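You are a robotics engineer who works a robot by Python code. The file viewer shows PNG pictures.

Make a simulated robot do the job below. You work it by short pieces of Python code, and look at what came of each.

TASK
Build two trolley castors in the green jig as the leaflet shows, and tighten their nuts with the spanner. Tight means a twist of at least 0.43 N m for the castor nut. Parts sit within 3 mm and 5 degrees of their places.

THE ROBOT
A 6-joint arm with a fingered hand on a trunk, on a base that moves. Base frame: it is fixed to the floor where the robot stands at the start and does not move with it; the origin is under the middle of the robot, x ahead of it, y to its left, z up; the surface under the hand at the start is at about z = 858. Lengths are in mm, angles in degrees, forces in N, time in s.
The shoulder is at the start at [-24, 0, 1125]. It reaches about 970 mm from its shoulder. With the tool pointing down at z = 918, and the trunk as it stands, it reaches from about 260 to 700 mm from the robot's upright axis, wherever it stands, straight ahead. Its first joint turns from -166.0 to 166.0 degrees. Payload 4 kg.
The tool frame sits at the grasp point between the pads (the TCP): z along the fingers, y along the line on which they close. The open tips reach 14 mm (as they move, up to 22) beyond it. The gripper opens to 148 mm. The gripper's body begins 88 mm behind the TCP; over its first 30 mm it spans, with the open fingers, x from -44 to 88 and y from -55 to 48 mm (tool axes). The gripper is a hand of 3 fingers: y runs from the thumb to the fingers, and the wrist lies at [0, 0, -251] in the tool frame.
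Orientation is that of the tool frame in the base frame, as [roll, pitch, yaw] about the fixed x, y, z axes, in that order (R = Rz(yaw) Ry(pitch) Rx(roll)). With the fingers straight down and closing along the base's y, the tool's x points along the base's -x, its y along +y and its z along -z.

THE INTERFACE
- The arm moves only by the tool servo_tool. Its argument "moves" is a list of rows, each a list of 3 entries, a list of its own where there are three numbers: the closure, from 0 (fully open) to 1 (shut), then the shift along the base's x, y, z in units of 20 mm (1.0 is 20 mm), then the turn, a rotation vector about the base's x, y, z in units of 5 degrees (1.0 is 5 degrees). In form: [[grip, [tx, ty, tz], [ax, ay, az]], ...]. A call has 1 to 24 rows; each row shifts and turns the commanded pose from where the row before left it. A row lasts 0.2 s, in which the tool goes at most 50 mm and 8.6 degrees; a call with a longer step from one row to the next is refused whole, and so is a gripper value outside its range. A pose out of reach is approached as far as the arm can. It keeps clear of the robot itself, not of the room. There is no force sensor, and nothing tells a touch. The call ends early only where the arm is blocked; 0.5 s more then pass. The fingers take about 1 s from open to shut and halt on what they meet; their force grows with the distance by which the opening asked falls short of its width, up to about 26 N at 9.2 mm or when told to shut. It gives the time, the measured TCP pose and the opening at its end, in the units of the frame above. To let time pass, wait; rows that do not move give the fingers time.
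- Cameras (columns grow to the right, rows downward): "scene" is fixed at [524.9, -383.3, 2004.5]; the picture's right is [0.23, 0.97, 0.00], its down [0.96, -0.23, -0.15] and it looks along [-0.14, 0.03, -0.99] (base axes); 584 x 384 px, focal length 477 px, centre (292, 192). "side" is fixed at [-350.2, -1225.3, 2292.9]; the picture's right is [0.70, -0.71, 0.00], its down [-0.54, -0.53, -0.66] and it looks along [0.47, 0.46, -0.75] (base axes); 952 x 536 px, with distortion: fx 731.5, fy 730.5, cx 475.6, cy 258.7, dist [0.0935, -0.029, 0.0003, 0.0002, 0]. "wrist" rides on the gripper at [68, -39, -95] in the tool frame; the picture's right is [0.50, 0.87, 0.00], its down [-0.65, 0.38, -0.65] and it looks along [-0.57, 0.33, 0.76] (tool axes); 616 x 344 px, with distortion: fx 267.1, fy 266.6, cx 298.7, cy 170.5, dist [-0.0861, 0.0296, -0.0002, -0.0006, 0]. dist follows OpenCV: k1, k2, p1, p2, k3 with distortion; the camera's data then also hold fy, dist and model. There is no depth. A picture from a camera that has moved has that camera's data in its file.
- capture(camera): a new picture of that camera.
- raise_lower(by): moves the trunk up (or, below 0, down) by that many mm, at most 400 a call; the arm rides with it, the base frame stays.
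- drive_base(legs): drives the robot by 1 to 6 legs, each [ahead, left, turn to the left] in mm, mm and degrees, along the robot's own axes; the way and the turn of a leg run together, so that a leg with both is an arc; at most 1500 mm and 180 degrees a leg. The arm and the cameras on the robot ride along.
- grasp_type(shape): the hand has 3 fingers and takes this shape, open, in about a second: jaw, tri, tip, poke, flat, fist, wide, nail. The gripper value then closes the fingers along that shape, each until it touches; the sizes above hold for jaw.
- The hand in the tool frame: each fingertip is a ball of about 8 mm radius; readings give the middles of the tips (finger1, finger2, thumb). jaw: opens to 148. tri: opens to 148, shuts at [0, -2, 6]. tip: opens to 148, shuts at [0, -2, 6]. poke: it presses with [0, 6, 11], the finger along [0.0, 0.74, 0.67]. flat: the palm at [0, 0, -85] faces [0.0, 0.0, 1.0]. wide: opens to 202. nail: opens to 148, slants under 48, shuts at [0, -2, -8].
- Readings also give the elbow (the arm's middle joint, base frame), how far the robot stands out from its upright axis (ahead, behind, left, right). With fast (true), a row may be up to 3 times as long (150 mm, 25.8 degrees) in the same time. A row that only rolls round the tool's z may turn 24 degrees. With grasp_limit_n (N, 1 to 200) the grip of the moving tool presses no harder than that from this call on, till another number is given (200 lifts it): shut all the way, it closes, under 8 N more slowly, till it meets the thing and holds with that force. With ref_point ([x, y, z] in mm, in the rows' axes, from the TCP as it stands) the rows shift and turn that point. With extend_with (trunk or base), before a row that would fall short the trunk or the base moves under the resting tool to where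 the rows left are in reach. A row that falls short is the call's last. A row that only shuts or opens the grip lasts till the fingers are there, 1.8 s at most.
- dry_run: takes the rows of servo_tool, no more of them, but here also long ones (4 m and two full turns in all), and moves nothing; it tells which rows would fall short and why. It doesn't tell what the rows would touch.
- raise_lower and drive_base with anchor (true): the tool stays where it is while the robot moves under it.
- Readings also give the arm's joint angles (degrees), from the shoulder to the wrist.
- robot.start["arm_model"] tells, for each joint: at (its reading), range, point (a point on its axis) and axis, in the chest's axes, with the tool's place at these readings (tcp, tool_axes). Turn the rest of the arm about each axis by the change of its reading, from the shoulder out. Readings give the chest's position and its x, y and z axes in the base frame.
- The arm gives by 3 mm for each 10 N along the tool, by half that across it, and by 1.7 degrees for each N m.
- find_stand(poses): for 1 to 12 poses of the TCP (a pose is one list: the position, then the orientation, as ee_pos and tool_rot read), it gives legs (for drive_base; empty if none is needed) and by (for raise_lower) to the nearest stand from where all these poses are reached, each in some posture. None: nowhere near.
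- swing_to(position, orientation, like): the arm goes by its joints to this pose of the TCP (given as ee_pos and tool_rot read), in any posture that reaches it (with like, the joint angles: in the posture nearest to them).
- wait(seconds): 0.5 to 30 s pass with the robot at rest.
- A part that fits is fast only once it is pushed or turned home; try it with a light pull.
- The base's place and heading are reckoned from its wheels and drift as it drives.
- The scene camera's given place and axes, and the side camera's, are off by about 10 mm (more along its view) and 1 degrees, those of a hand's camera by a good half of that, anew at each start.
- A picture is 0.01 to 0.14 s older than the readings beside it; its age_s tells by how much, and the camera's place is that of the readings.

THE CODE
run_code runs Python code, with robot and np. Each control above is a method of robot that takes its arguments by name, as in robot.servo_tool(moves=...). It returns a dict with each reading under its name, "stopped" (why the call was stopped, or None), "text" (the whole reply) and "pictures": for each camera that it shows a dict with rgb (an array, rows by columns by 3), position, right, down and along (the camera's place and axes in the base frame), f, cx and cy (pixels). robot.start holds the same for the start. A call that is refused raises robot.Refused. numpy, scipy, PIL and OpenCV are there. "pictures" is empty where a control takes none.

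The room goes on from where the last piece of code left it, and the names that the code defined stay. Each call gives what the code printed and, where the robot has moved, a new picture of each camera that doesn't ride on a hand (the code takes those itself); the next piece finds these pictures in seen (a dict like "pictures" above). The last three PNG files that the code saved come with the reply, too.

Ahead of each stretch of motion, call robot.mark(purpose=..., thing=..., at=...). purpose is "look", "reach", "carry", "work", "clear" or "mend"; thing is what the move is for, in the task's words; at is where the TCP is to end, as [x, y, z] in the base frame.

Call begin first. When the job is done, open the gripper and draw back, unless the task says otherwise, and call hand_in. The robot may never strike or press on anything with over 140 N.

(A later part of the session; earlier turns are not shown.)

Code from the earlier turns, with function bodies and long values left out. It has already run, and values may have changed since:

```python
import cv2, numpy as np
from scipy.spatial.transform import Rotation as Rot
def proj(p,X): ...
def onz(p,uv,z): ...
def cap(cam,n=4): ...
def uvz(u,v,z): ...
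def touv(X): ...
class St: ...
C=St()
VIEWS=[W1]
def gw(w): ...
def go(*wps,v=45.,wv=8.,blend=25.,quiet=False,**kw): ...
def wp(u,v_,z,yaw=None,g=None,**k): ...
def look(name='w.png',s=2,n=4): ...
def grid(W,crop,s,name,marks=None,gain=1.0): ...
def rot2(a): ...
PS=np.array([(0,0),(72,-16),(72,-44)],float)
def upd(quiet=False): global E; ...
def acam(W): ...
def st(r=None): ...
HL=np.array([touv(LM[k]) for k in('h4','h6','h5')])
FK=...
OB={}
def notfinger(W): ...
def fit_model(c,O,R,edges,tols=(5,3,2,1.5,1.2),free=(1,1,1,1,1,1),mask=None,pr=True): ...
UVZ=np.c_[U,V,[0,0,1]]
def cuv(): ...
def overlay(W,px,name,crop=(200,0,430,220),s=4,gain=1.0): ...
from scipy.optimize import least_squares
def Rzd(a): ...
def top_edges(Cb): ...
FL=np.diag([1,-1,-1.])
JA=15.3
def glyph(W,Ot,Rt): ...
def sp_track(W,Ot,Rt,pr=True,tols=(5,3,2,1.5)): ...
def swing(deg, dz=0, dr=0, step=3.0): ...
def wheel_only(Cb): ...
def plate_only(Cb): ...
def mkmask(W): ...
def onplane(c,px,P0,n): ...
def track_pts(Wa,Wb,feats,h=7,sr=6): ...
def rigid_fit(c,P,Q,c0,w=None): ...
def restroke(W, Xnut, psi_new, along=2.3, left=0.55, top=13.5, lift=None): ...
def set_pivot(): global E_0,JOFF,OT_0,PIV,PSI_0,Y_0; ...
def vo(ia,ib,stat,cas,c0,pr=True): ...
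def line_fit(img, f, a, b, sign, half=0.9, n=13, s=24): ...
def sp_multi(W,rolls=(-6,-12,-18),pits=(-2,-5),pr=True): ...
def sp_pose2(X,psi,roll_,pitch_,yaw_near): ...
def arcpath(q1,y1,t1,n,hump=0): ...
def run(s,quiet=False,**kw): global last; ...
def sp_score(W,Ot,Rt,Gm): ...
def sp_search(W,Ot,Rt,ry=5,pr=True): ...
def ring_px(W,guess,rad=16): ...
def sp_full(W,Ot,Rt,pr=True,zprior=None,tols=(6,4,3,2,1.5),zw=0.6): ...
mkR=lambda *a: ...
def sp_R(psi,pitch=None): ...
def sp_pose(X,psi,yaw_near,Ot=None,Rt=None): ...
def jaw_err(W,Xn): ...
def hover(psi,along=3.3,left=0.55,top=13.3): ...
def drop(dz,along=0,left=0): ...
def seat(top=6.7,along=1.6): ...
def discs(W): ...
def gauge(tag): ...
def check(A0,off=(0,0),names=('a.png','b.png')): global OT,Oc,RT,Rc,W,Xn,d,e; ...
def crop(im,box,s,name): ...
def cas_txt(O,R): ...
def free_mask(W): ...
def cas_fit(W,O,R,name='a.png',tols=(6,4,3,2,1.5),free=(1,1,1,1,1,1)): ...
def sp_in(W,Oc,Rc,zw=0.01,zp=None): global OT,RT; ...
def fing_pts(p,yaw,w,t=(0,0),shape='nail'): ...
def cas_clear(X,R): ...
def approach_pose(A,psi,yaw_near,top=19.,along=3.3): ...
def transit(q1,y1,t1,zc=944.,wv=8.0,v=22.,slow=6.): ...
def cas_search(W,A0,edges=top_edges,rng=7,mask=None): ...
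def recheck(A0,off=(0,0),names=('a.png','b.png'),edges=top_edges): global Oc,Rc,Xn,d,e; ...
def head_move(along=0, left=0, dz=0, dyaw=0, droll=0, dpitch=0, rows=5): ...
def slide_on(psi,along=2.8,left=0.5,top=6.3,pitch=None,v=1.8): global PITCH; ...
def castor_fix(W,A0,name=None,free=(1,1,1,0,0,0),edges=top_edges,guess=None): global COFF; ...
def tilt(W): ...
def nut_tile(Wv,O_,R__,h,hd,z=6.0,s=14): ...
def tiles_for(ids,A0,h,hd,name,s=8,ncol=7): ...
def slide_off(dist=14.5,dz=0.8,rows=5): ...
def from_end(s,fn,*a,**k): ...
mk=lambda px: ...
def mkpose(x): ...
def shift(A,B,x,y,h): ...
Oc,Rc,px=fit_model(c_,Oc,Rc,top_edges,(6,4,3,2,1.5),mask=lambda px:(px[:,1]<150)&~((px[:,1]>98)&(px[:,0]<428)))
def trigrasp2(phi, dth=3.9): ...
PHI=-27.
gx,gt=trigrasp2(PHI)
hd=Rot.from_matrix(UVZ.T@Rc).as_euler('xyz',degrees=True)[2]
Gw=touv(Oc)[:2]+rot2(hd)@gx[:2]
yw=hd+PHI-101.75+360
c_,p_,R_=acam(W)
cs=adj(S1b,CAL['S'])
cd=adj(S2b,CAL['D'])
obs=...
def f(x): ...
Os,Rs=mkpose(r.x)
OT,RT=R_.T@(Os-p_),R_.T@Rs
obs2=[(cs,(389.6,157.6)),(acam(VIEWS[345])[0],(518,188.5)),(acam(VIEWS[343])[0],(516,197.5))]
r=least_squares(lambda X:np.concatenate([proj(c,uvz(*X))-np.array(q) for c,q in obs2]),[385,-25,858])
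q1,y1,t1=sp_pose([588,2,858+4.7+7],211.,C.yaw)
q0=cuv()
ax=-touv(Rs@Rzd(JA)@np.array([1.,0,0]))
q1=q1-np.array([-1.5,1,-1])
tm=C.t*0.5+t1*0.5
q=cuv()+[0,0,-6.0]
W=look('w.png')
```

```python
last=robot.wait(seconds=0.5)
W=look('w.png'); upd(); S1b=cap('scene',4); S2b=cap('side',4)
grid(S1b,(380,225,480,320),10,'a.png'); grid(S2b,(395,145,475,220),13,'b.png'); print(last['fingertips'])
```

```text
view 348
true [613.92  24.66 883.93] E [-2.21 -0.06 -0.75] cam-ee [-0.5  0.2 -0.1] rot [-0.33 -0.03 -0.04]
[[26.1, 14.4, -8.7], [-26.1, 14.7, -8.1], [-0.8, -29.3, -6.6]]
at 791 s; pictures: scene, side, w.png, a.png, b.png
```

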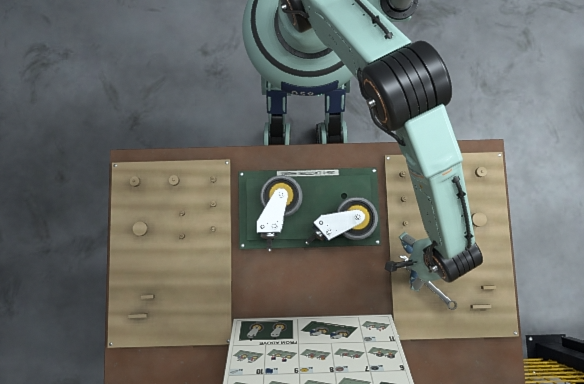

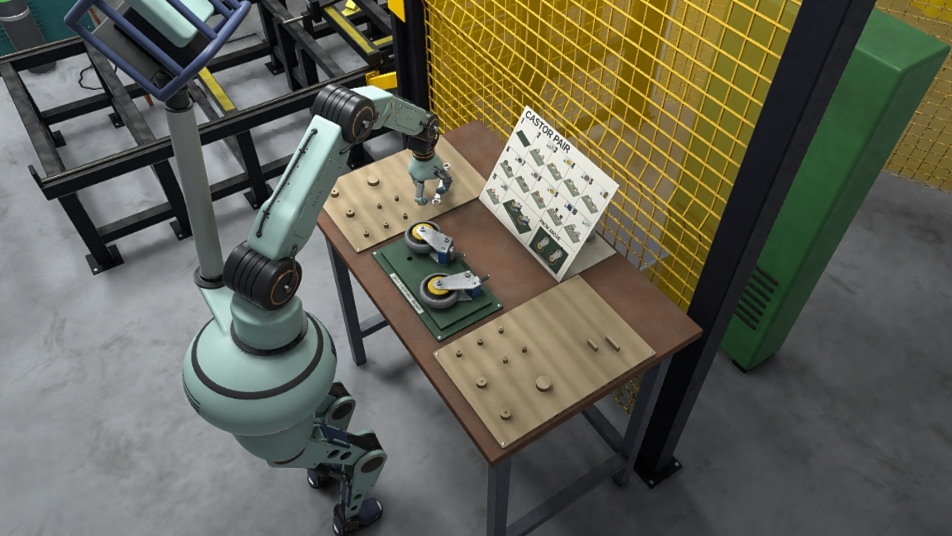

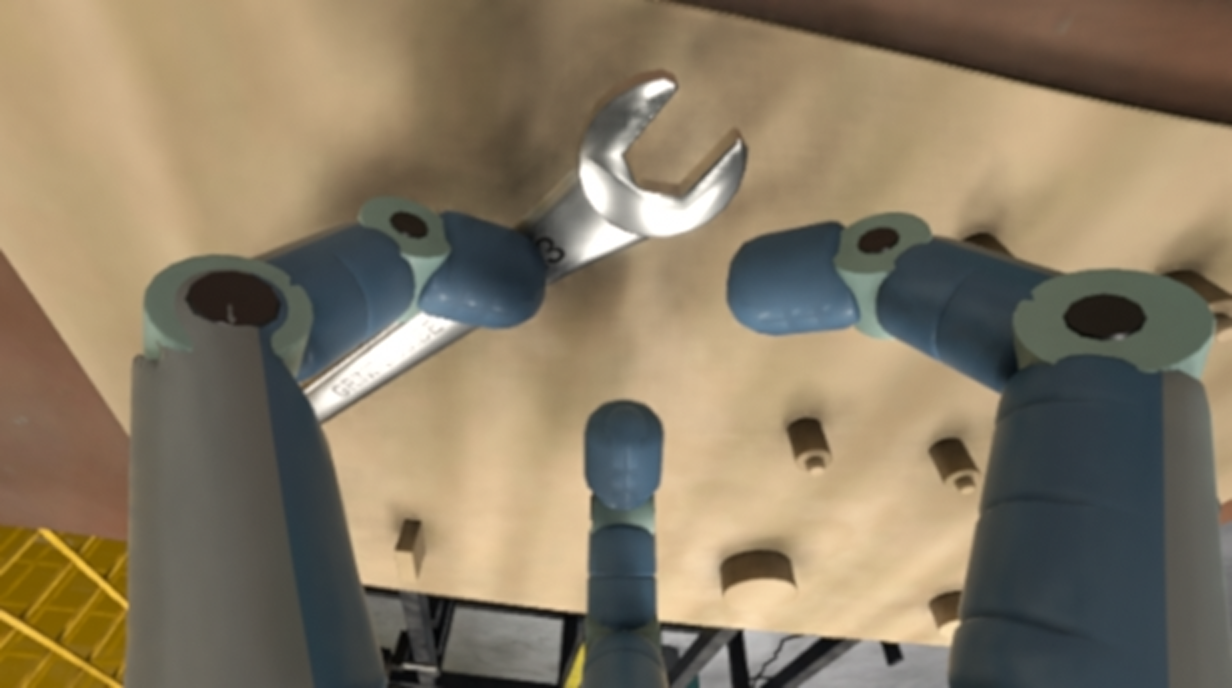

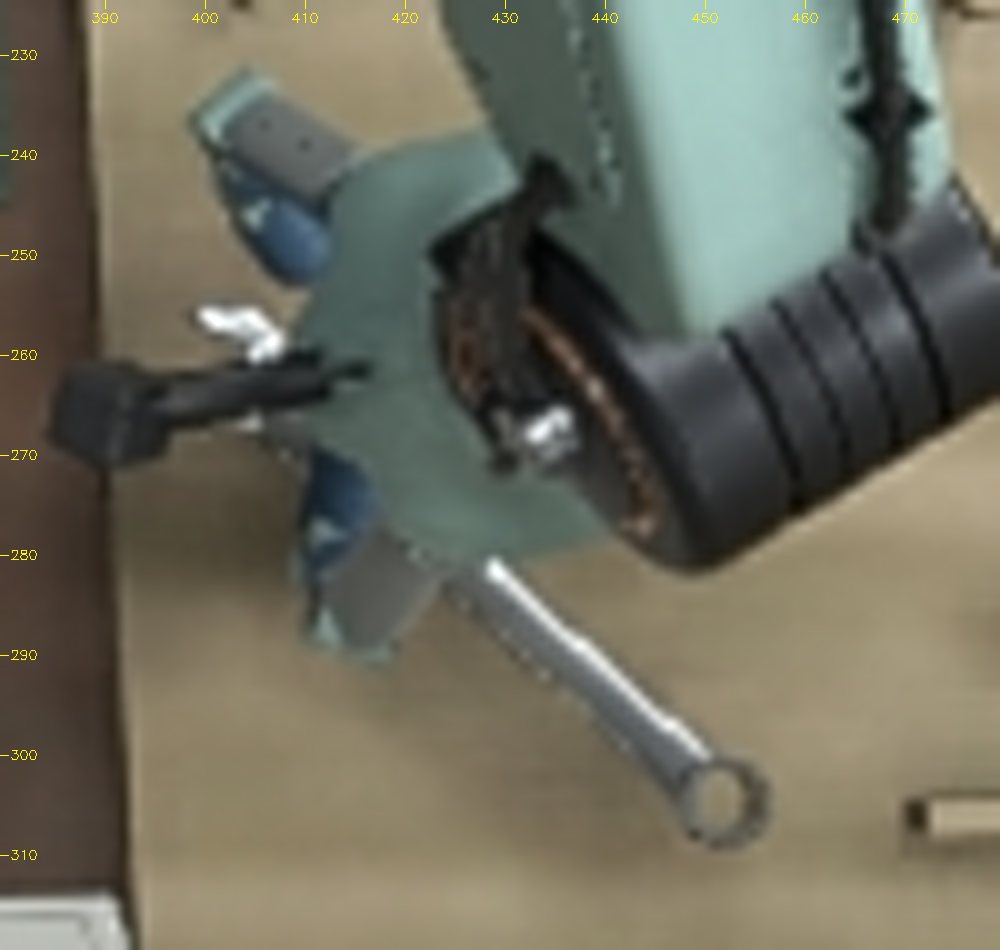

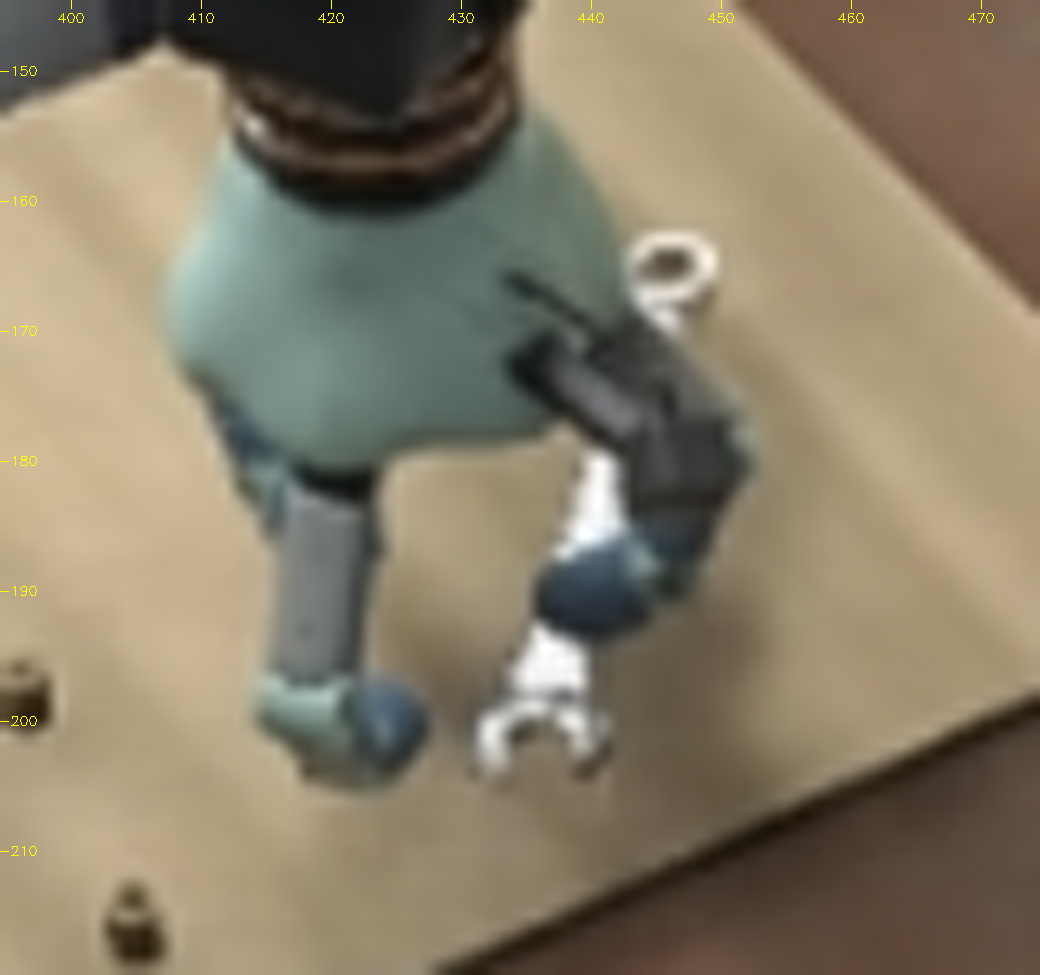

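```python
def tip_nail(w): 
    ws,T_=FK['nail']; return np.interp(w,ws,[t[0] for t in T_]),np.interp(w,ws,[t[1] for t in T_])
dth=np.r_[rot2(C.yaw+101.75)[:,0],0]; q0=cuv(); r0,z0=tip_nail(45)
qa=q0+[-6,14,-23.5]
robot.mark(purpose='mend',thing='spanner, off the thumb nail onto the tray',at=list(uvz(*qa)))
go(wp(*(qa+[0,0,6]),C.yaw,C.g,v=8,b=2),wp(*qa,C.yaw,C.g,v=2.5),quiet=True)
s=[]
for w_ in np.linspace(45,76,13)[1:]:
    r_,z_=tip_nail(w_); s.append(np.r_[uvz(*(qa-dth*(r_-r0)+[0,0,(tip_nail(min(w_+2,76))[1]-z0)])),C.yaw,gw(w_),C.t])
run(np.array(s))
W=look('w.png'); upd(); S1b=cap('scene',4); S2b=cap('side',4)
grid(S2b,(395,145,475,220),13,'b.png')
```

```text
t795.0 uvz [593.7  44.9 877.3] err [-2.9  1.   2.6] yaw 237.0 rerr [-0.36  0.19 -0.13] w 74.2 J6 -127.0 tips [[39.2, 22.8, 5.4], [-40.2, 23.4, 6.4], [0.2, -43.8, 5.7]]
view 349
true [593.9   44.76 876.62] E [-2.66  0.77  1.91] cam-ee [ 0.4 -0.4 -1.4] rot [-0.28  0.02 -0.01]
at 795 s; pictures: scene, side, w.png, b.png
```

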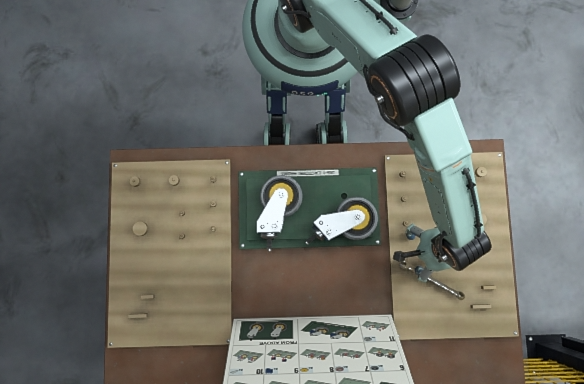

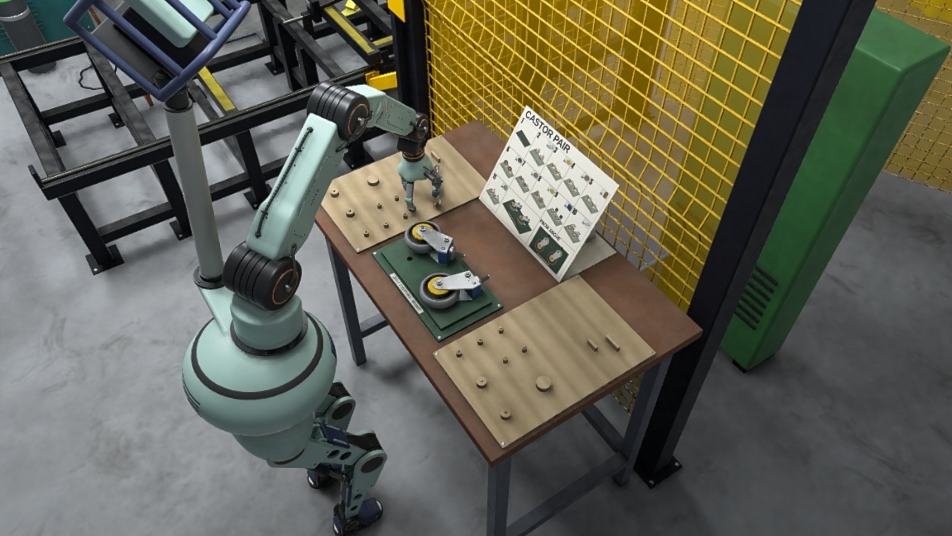

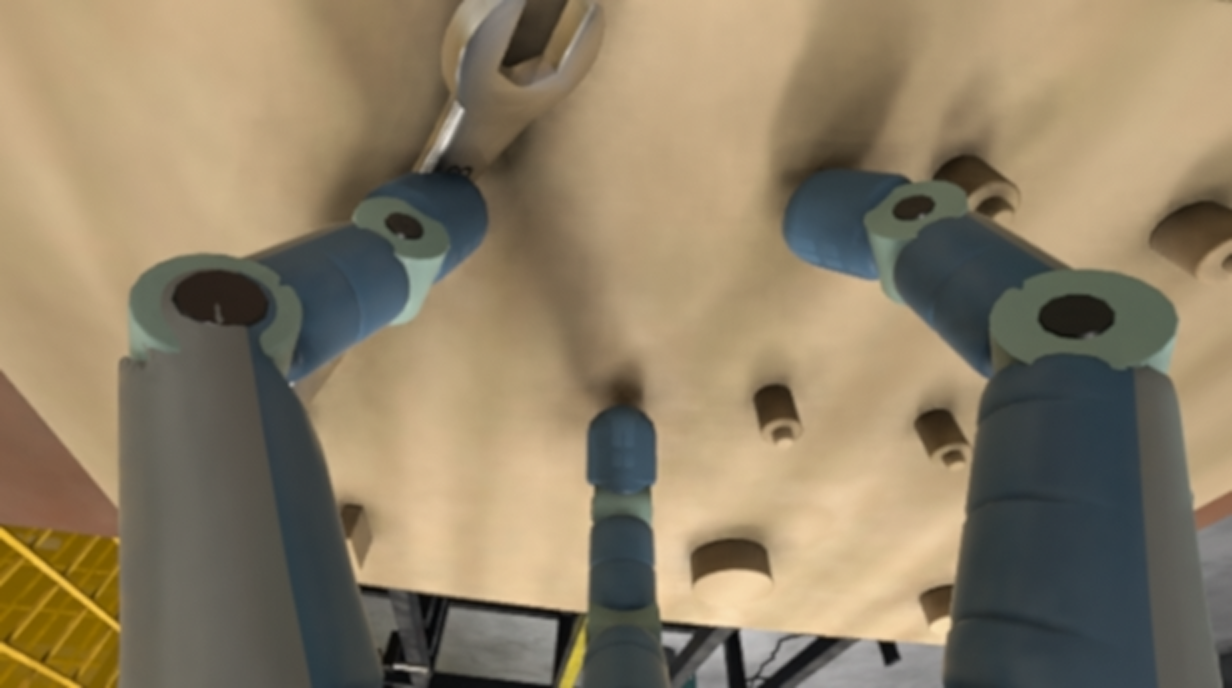

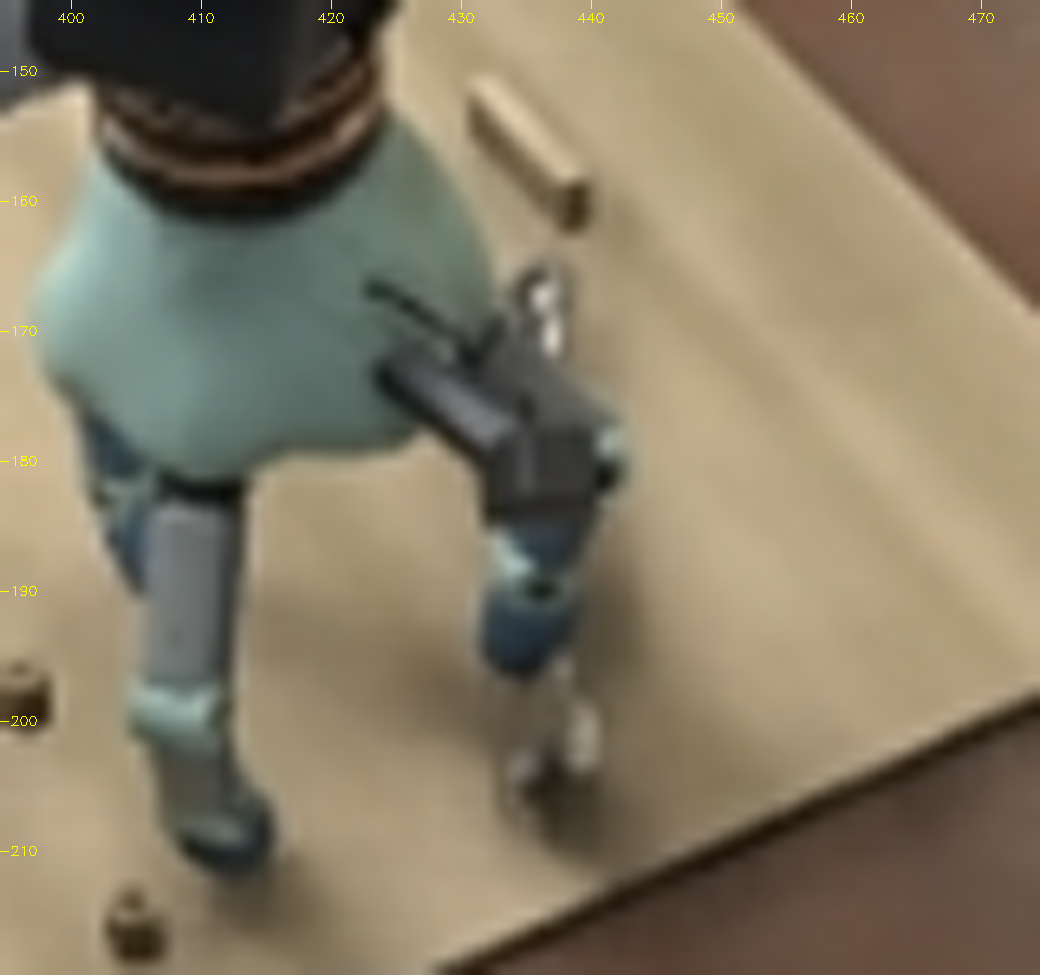

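```python
last=robot.grasp_type(shape='jaw'); C.g=0.0
last=robot.wait(seconds=0.5)
W=look('w.png'); upd(); st(); S1b=cap('scene',4); S2b=cap('side',4)
grid(S1b,(380,225,480,320),10,'a.png'); grid(S2b,(395,145,475,220),13,'b.png')
```

```text
view 350
true [594.64  44.44 874.98] E [-1.92  0.45  0.26] cam-ee [1.2 1.5 1.2] rot [-0.23  0.32 -0.07]
t796.5 uvz [594.1  43.7 874.4] err [-2.5 -0.3 -0.3] yaw 237.0 rerr [-0.19  0.34  0.07] w 148.0 J6 -127.5 tips [[73.5, 42.1, 5.3], [-70.9, 41.0, 6.1], [-0.2, -82.2, 5.9]]
at 797 s; pictures: scene, side, w.png, a.png, b.png
```

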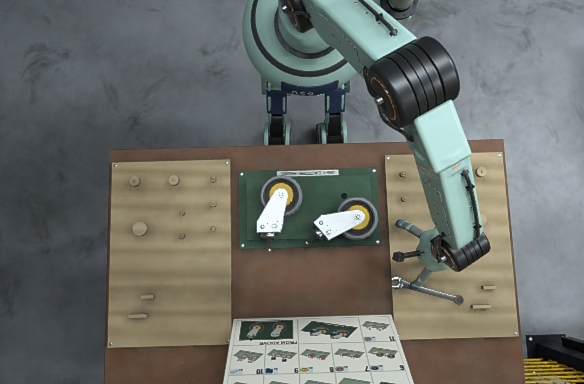

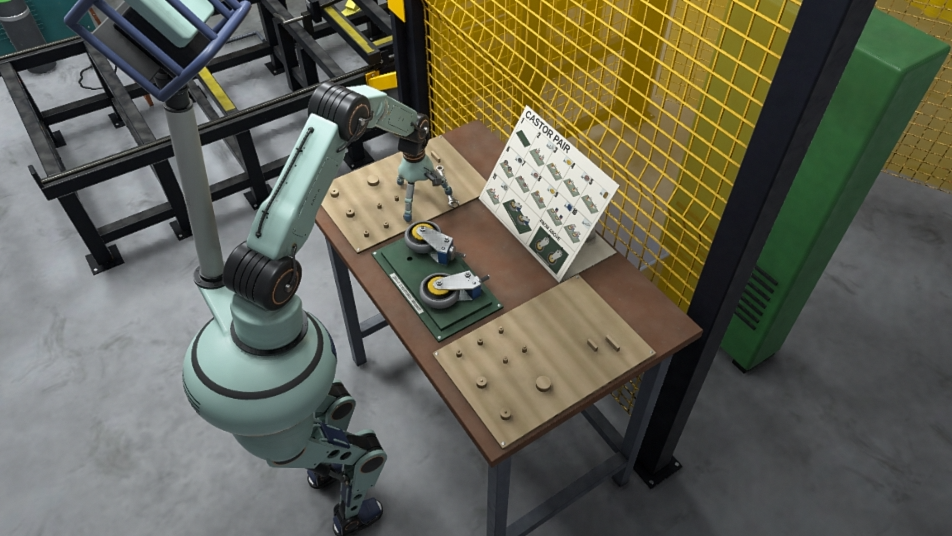

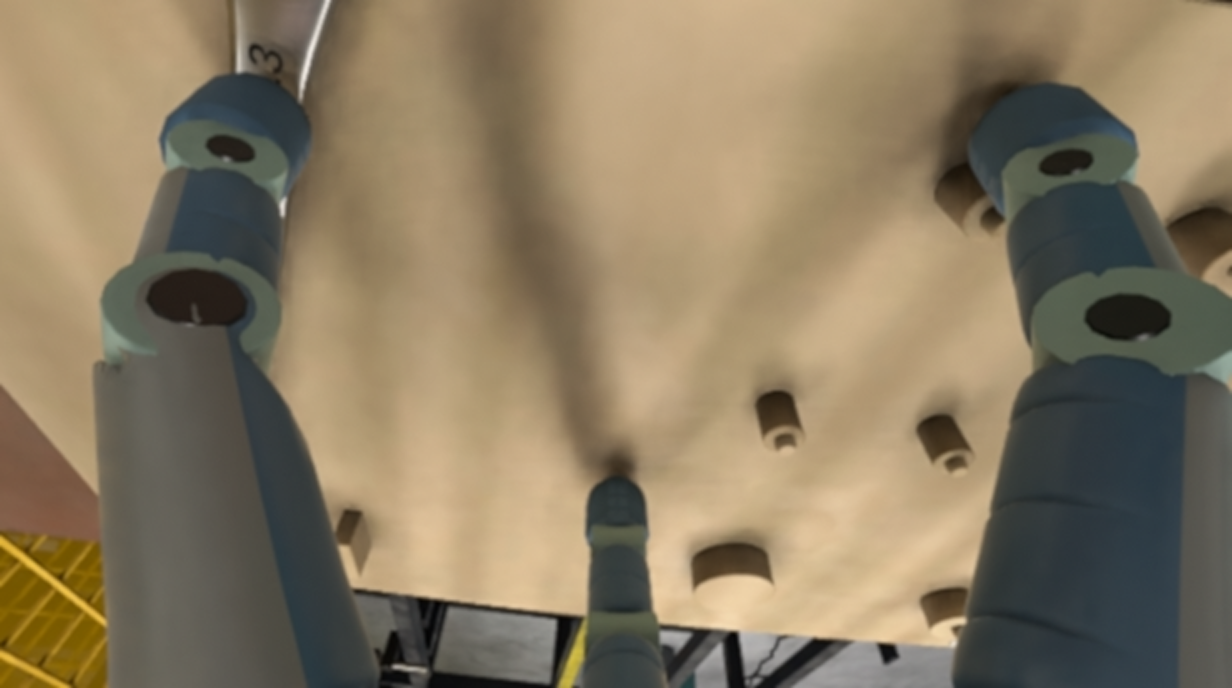

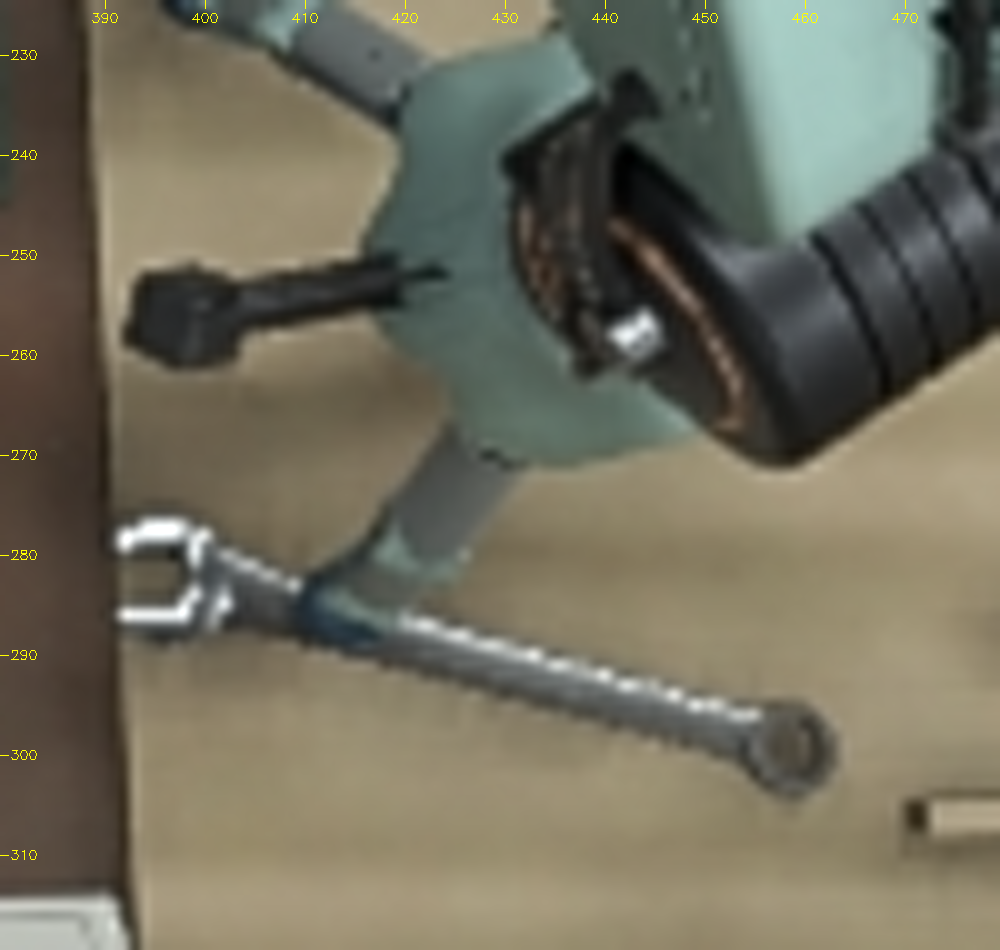

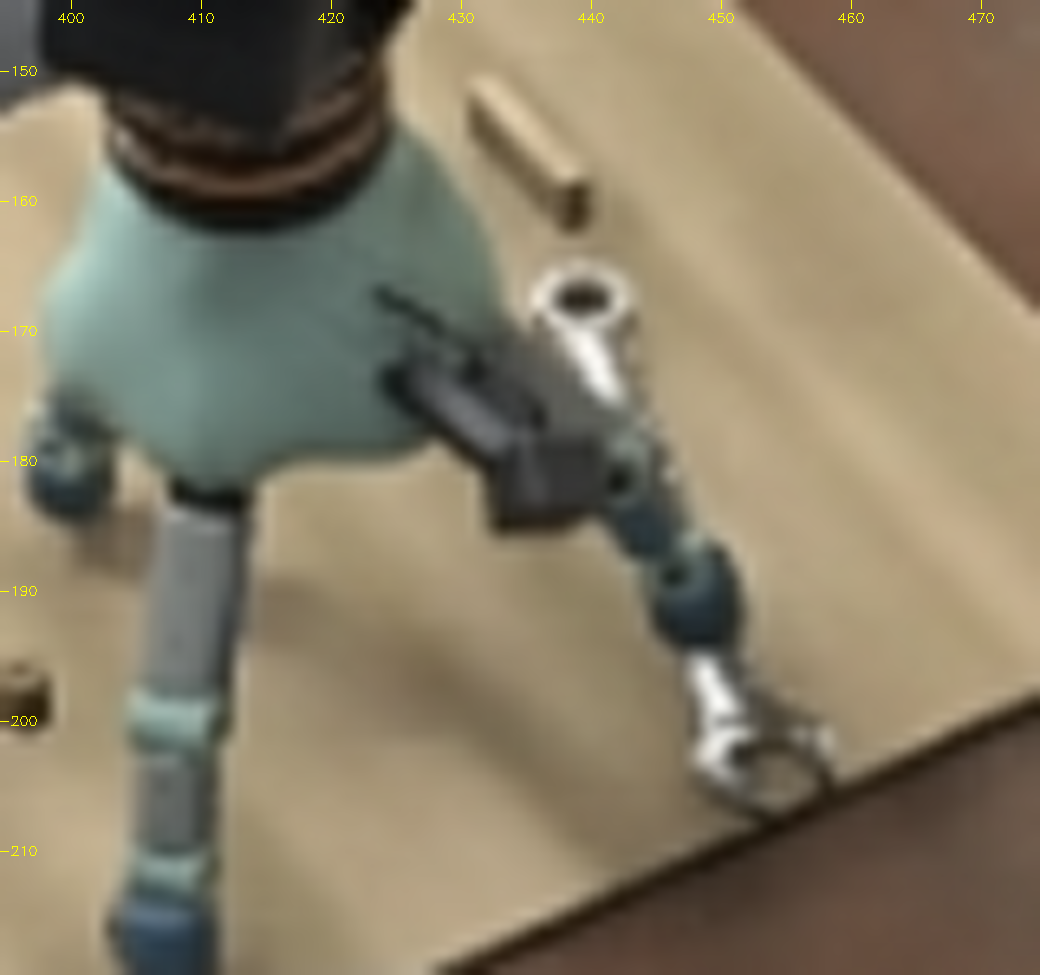

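```python
q=cuv()+[0,0,32]
robot.mark(purpose='clear',thing='spanner, left on the tray',at=list(uvz(*q)))
go(wp(*(q-[0,0,24]),C.yaw,0.0,v=4,b=0),wp(*q,C.yaw,0.0,v=12))
W=look('w.png'); upd(); S1c=cap('scene',3); S2c=cap('side',3)
print('ring scene',shift(S1b,S1c,458,299,6),'side',shift(S2b,S2c,439,167,5))
```

```text
t797.7 uvz [593.6  45.  907. ] err [-3.   1.   0.3] yaw 237.0 rerr [-0.23  0.25 -0.03] w 147.9 J6 -127.6 tips [[70.8, 41.0, 5.7], [-70.9, 41.0, 6.1], [-0.2, -82.2, 5.9]]
view 351
true [593.89  45.3  907.17] E [-2.66  1.31  0.46] cam-ee [0.6 0.6 0.3] rot [-0.23  0.29 -0.03]
ring scene (np.float64(0.0), np.float64(0.0), 1.0) side (np.float64(-8.0), np.float64(-2.875), 0.49)
at 798 s; pictures: scene, side, w.png
```

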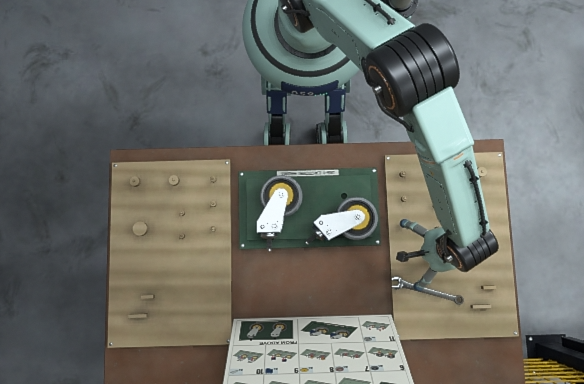

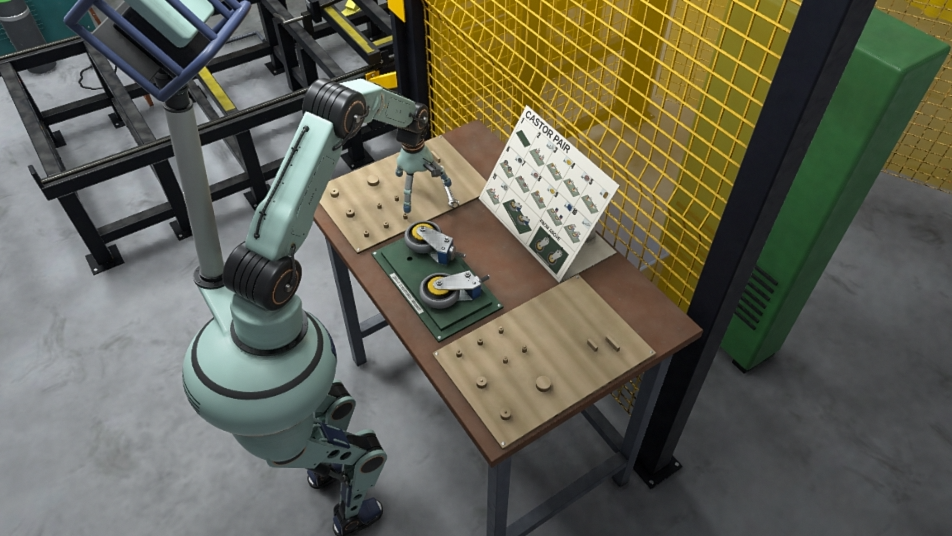

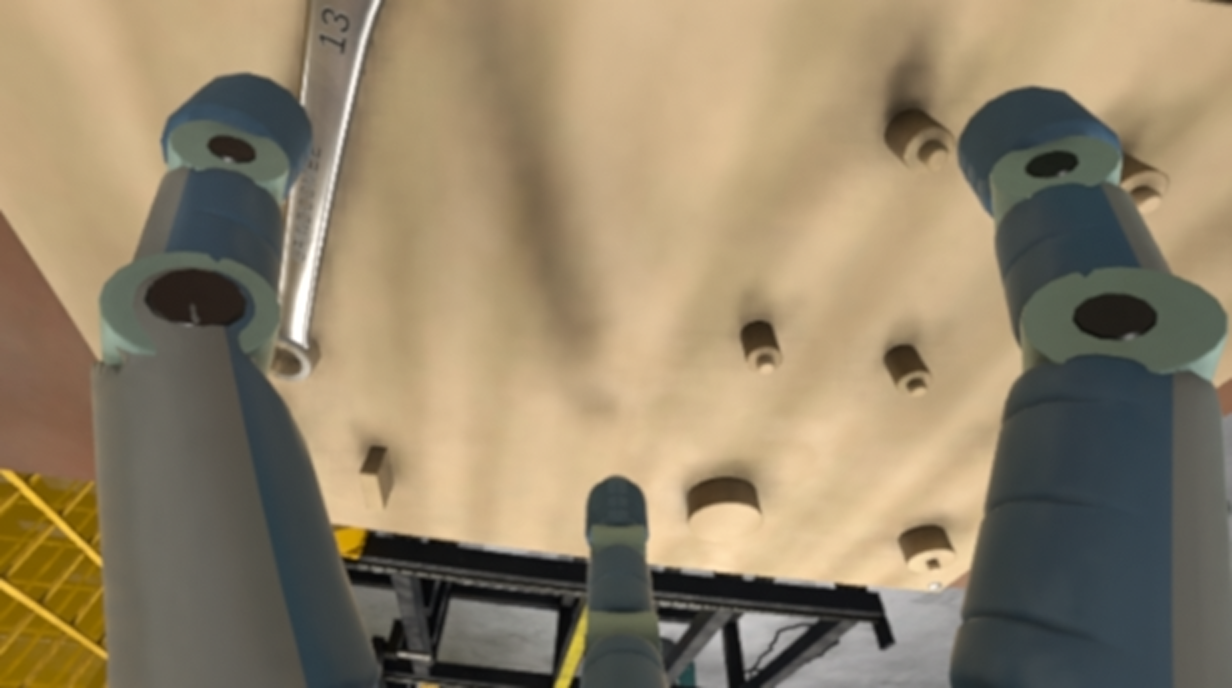

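```python
tg=4.0*np.array([np.cos(np.radians(hd+PHI-90)),np.sin(np.radians(hd+PHI-90))]); print(tg)
q0=cuv(); qh=np.r_[Gw+[0.8,-0.8],950.]
robot.mark(purpose='mend',thing='left castor, grip to put it back into the jig',at=list(uvz(*Gw,928)))
go(wp(q0[0]-8,q0[1]-25,968,C.yaw-10,0.25,v=40,b=30),wp(qh[0]+5,qh[1]+25,970,yw+6,gw(72),v=40,t=tg,b=18),wp(*qh,yw,gw(72),v=14,t=tg))
W=look(None); upd(); c_,p_,R_=acam(W)
def cas6(W,O,R,name='a.png',tols=(8,5,3,2,1.5),free=(1,1,1,1,1,1),crop=(120,0,540,260),s=3):
    c_,p_,R_=acam(W); nf=notfinger(W)
    def mk(px):
        px=np.asarray(px); return nf(px)&~((px[:,1]>100)&((px[:,0]<215)|(px[:,0]>430)))
    O,R,px=fit_model(c_,O,R,top_edges,tols,free,mask=mk); cas_txt(O,R)
    a=np.radians(np.arange(0,360,20)); holes=np.array([uvz(h[0]+7*np.cos(x),h[1]+7*np.sin(x),869.8) for h in HL for x in a])
    ex=np.array([[h[0]+3.2*np.cos(x),h[1]+3.2*np.sin(x),10.8] for h in PS[:2] for x in a])
    if name: overlay(W,[px,proj(c_,O+ex@R.T),proj(c_,holes)],name,crop,s)
    return O,R
Oc,Rc=cas6(W,uvz(514,-118,926.6),UVZ@Rzd(-51.1),free=(1,1,1,0,0,1))
```

```text
[-3.91418387 -0.82411446]
t800.0 uvz [ 529.1 -181.3  950.5] err [-1.9 -2.8  0.5] yaw 180.1 rerr [-0.    0.51 -0.04] w 65.6 J6 -89.6 tips [[33.0, 19.0, 5.9], [-33.2, 18.8, 5.6], [0.0, -42.6, 6.7]]
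view 352
true [ 529.06 -180.1   949.59] E [-1.97 -1.61 -0.41] cam-ee [-0.1  2.3 -1.8] rot [0.01 0.52 0.02]
res 0.16 108 / 213
top [ 513.37 -117.66  926.85] rpy [  0.     0.   -50.78] feet [[513.4, -117.7, 876.5], [546.5, -183.6, 876.5], [524.8, -201.3, 876.5]]
at 800 s; pictures: scene, side, a.png
```

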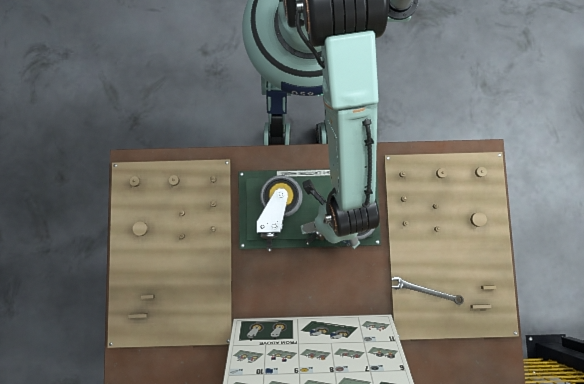

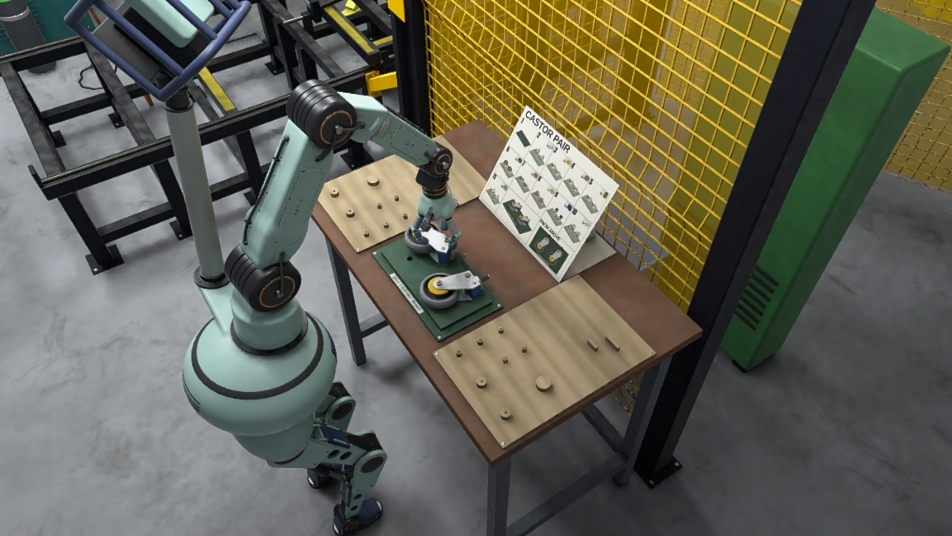

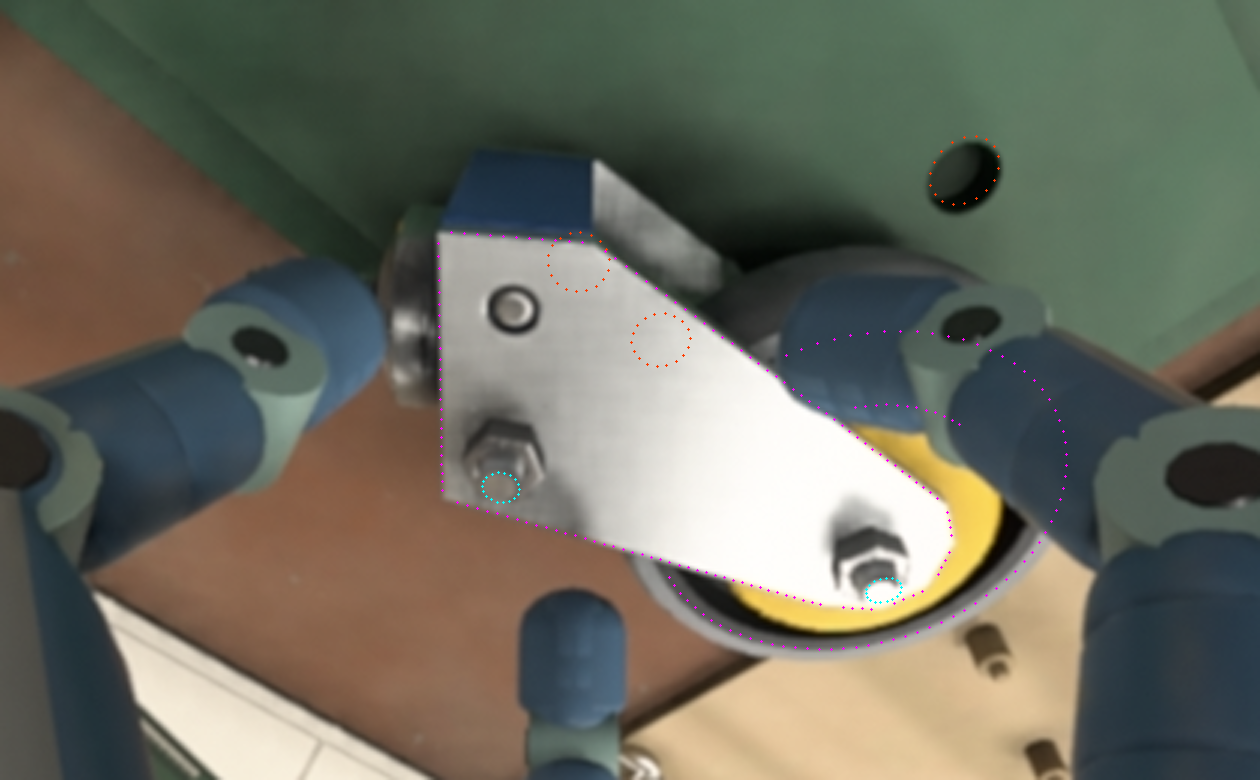

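```python
def tips_cas(W,Oc,Rc):
    c_,p_,R_=acam(W); T=(p_+np.array(W['r']['fingertips'])@R_.T-Oc)@Rc
    g=[T[0,:2]@[-0.5187,-0.855]-16.76-8,T[1,:2]@[0.2386,0.9711]-16.16-8,T[2,0]-92]
    print('tips',T.round(1).tolist(),'gaps',np.round(g,1),'tcp',((p_-Oc)@Rc).round(1))
hd=Rot.from_matrix(UVZ.T@Rc).as_euler('xyz',degrees=True)[2]
tgt=touv(Oc+Rc@np.r_[gx[:2],1.6]); q=cuv()+tgt-touv(p_); print(q)
go(wp(*(q+[0,0,12]),hd+PHI-101.75+360,gw(75),v=6,b=3),wp(*q,hd+PHI-101.75+360,gw(75),v=4))
W=look(None); upd(); Oc,Rc=cas6(W,Oc,Rc,free=(1,1,1,0,0,1)); tips_cas(W,Oc,Rc)
```

```text
[ 531.67668675 -175.18763284  928.85795285]
t801.3 uvz [ 528.7 -174.9  929.9] err [-3.   0.3  1. ] yaw 180.5 rerr [-0.02  0.58 -0.27] w 74.0 J6 -88.2 tips [[39.7, 22.0, 6.0], [-39.0, 22.4, 5.6], [-0.8, -45.8, 5.9]]
view 353
true [ 529.1  -174.37  929.48] E [-2.58  0.82  0.62] cam-ee [ 0.8  1.1 -0.8] rot [-0.18  0.67 -0.07]
res 0.18 109 / 213
top [ 512.68 -117.49  926.82] rpy [  0.     0.   -50.52] feet [[512.7, -117.5, 876.4], [546.1, -183.2, 876.4], [524.5, -201.0, 876.4]]
tips [[16.9, -49.0, -4.4], [52.7, 21.2, -5.0], [95.6, -44.0, -0.0]] gaps [8.3 9.  3.6] tcp [ 54.3 -23.5   2.7]
at 801 s; pictures: scene, side, a.png
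```

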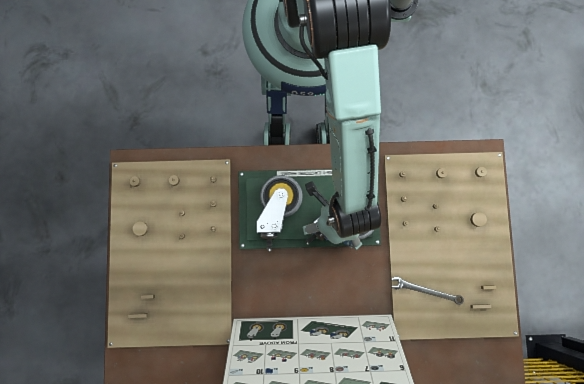

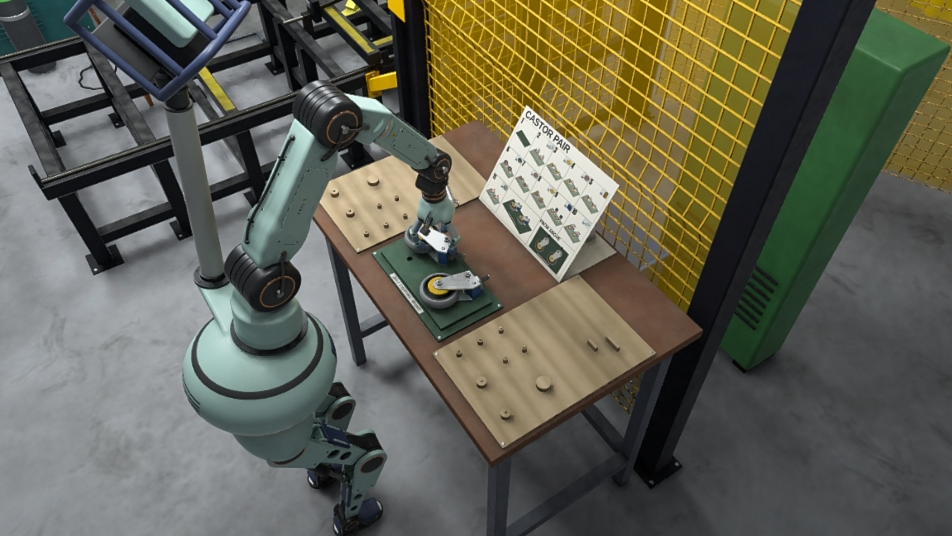

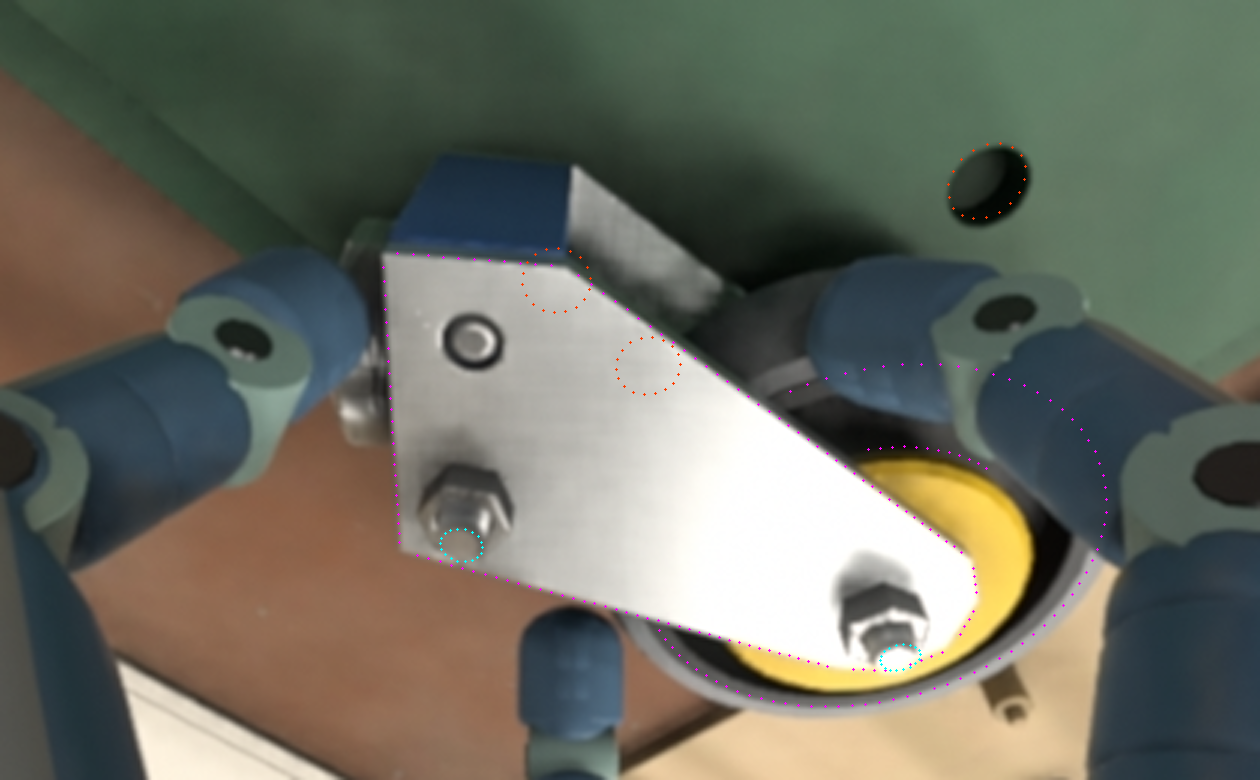

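```python
q=cuv()+touv(Rc@np.array([2.9,-1.2,-1.3]))
go(wp(*q,C.yaw,gw(66),v=1.6,b=0),quiet=True,grasp_limit_n=18)
s=[np.r_[C.p,C.yaw,gw(w_),C.t] for w_ in (62,59,56,53,50,47,44,44)]
run(np.array(s))
W=look(None); upd(); Oc,Rc=cas6(W,Oc,Rc); tips_cas(W,Oc,Rc)
```

```text
t804.7 uvz [ 530.4 -178.7  928.9] err [-2.2 -0.5  1.3] yaw 180.5 rerr [-0.39  0.4  -0.17] w 56.7 J6 -87.9 tips [[30.0, 14.6, 4.7], [-29.0, 16.0, 4.1], [-0.2, -34.8, 5.4]]
view 354
true [ 530.63 -178.04  928.48] E [-1.96  0.15  0.92] cam-ee [ 0.4  1.4 -0.8] rot [-0.4   0.39 -0.11]
res 0.14 88 / 211
top [ 512.28 -116.96  929.78] rpy [ -5.14   0.7  -52.26] feet [[508.3, -119.2, 879.6], [539.8, -185.9, 880.1], [517.8, -203.0, 882.6]]
tips [[33.8, -43.1, -10.3], [58.0, 10.5, -5.2], [91.3, -37.5, -6.3]] gaps [-5.5 -0.1 -0.7] tcp [ 59.5 -22.7  -2.6]
at 805 s; pictures: scene, side, a.png
```

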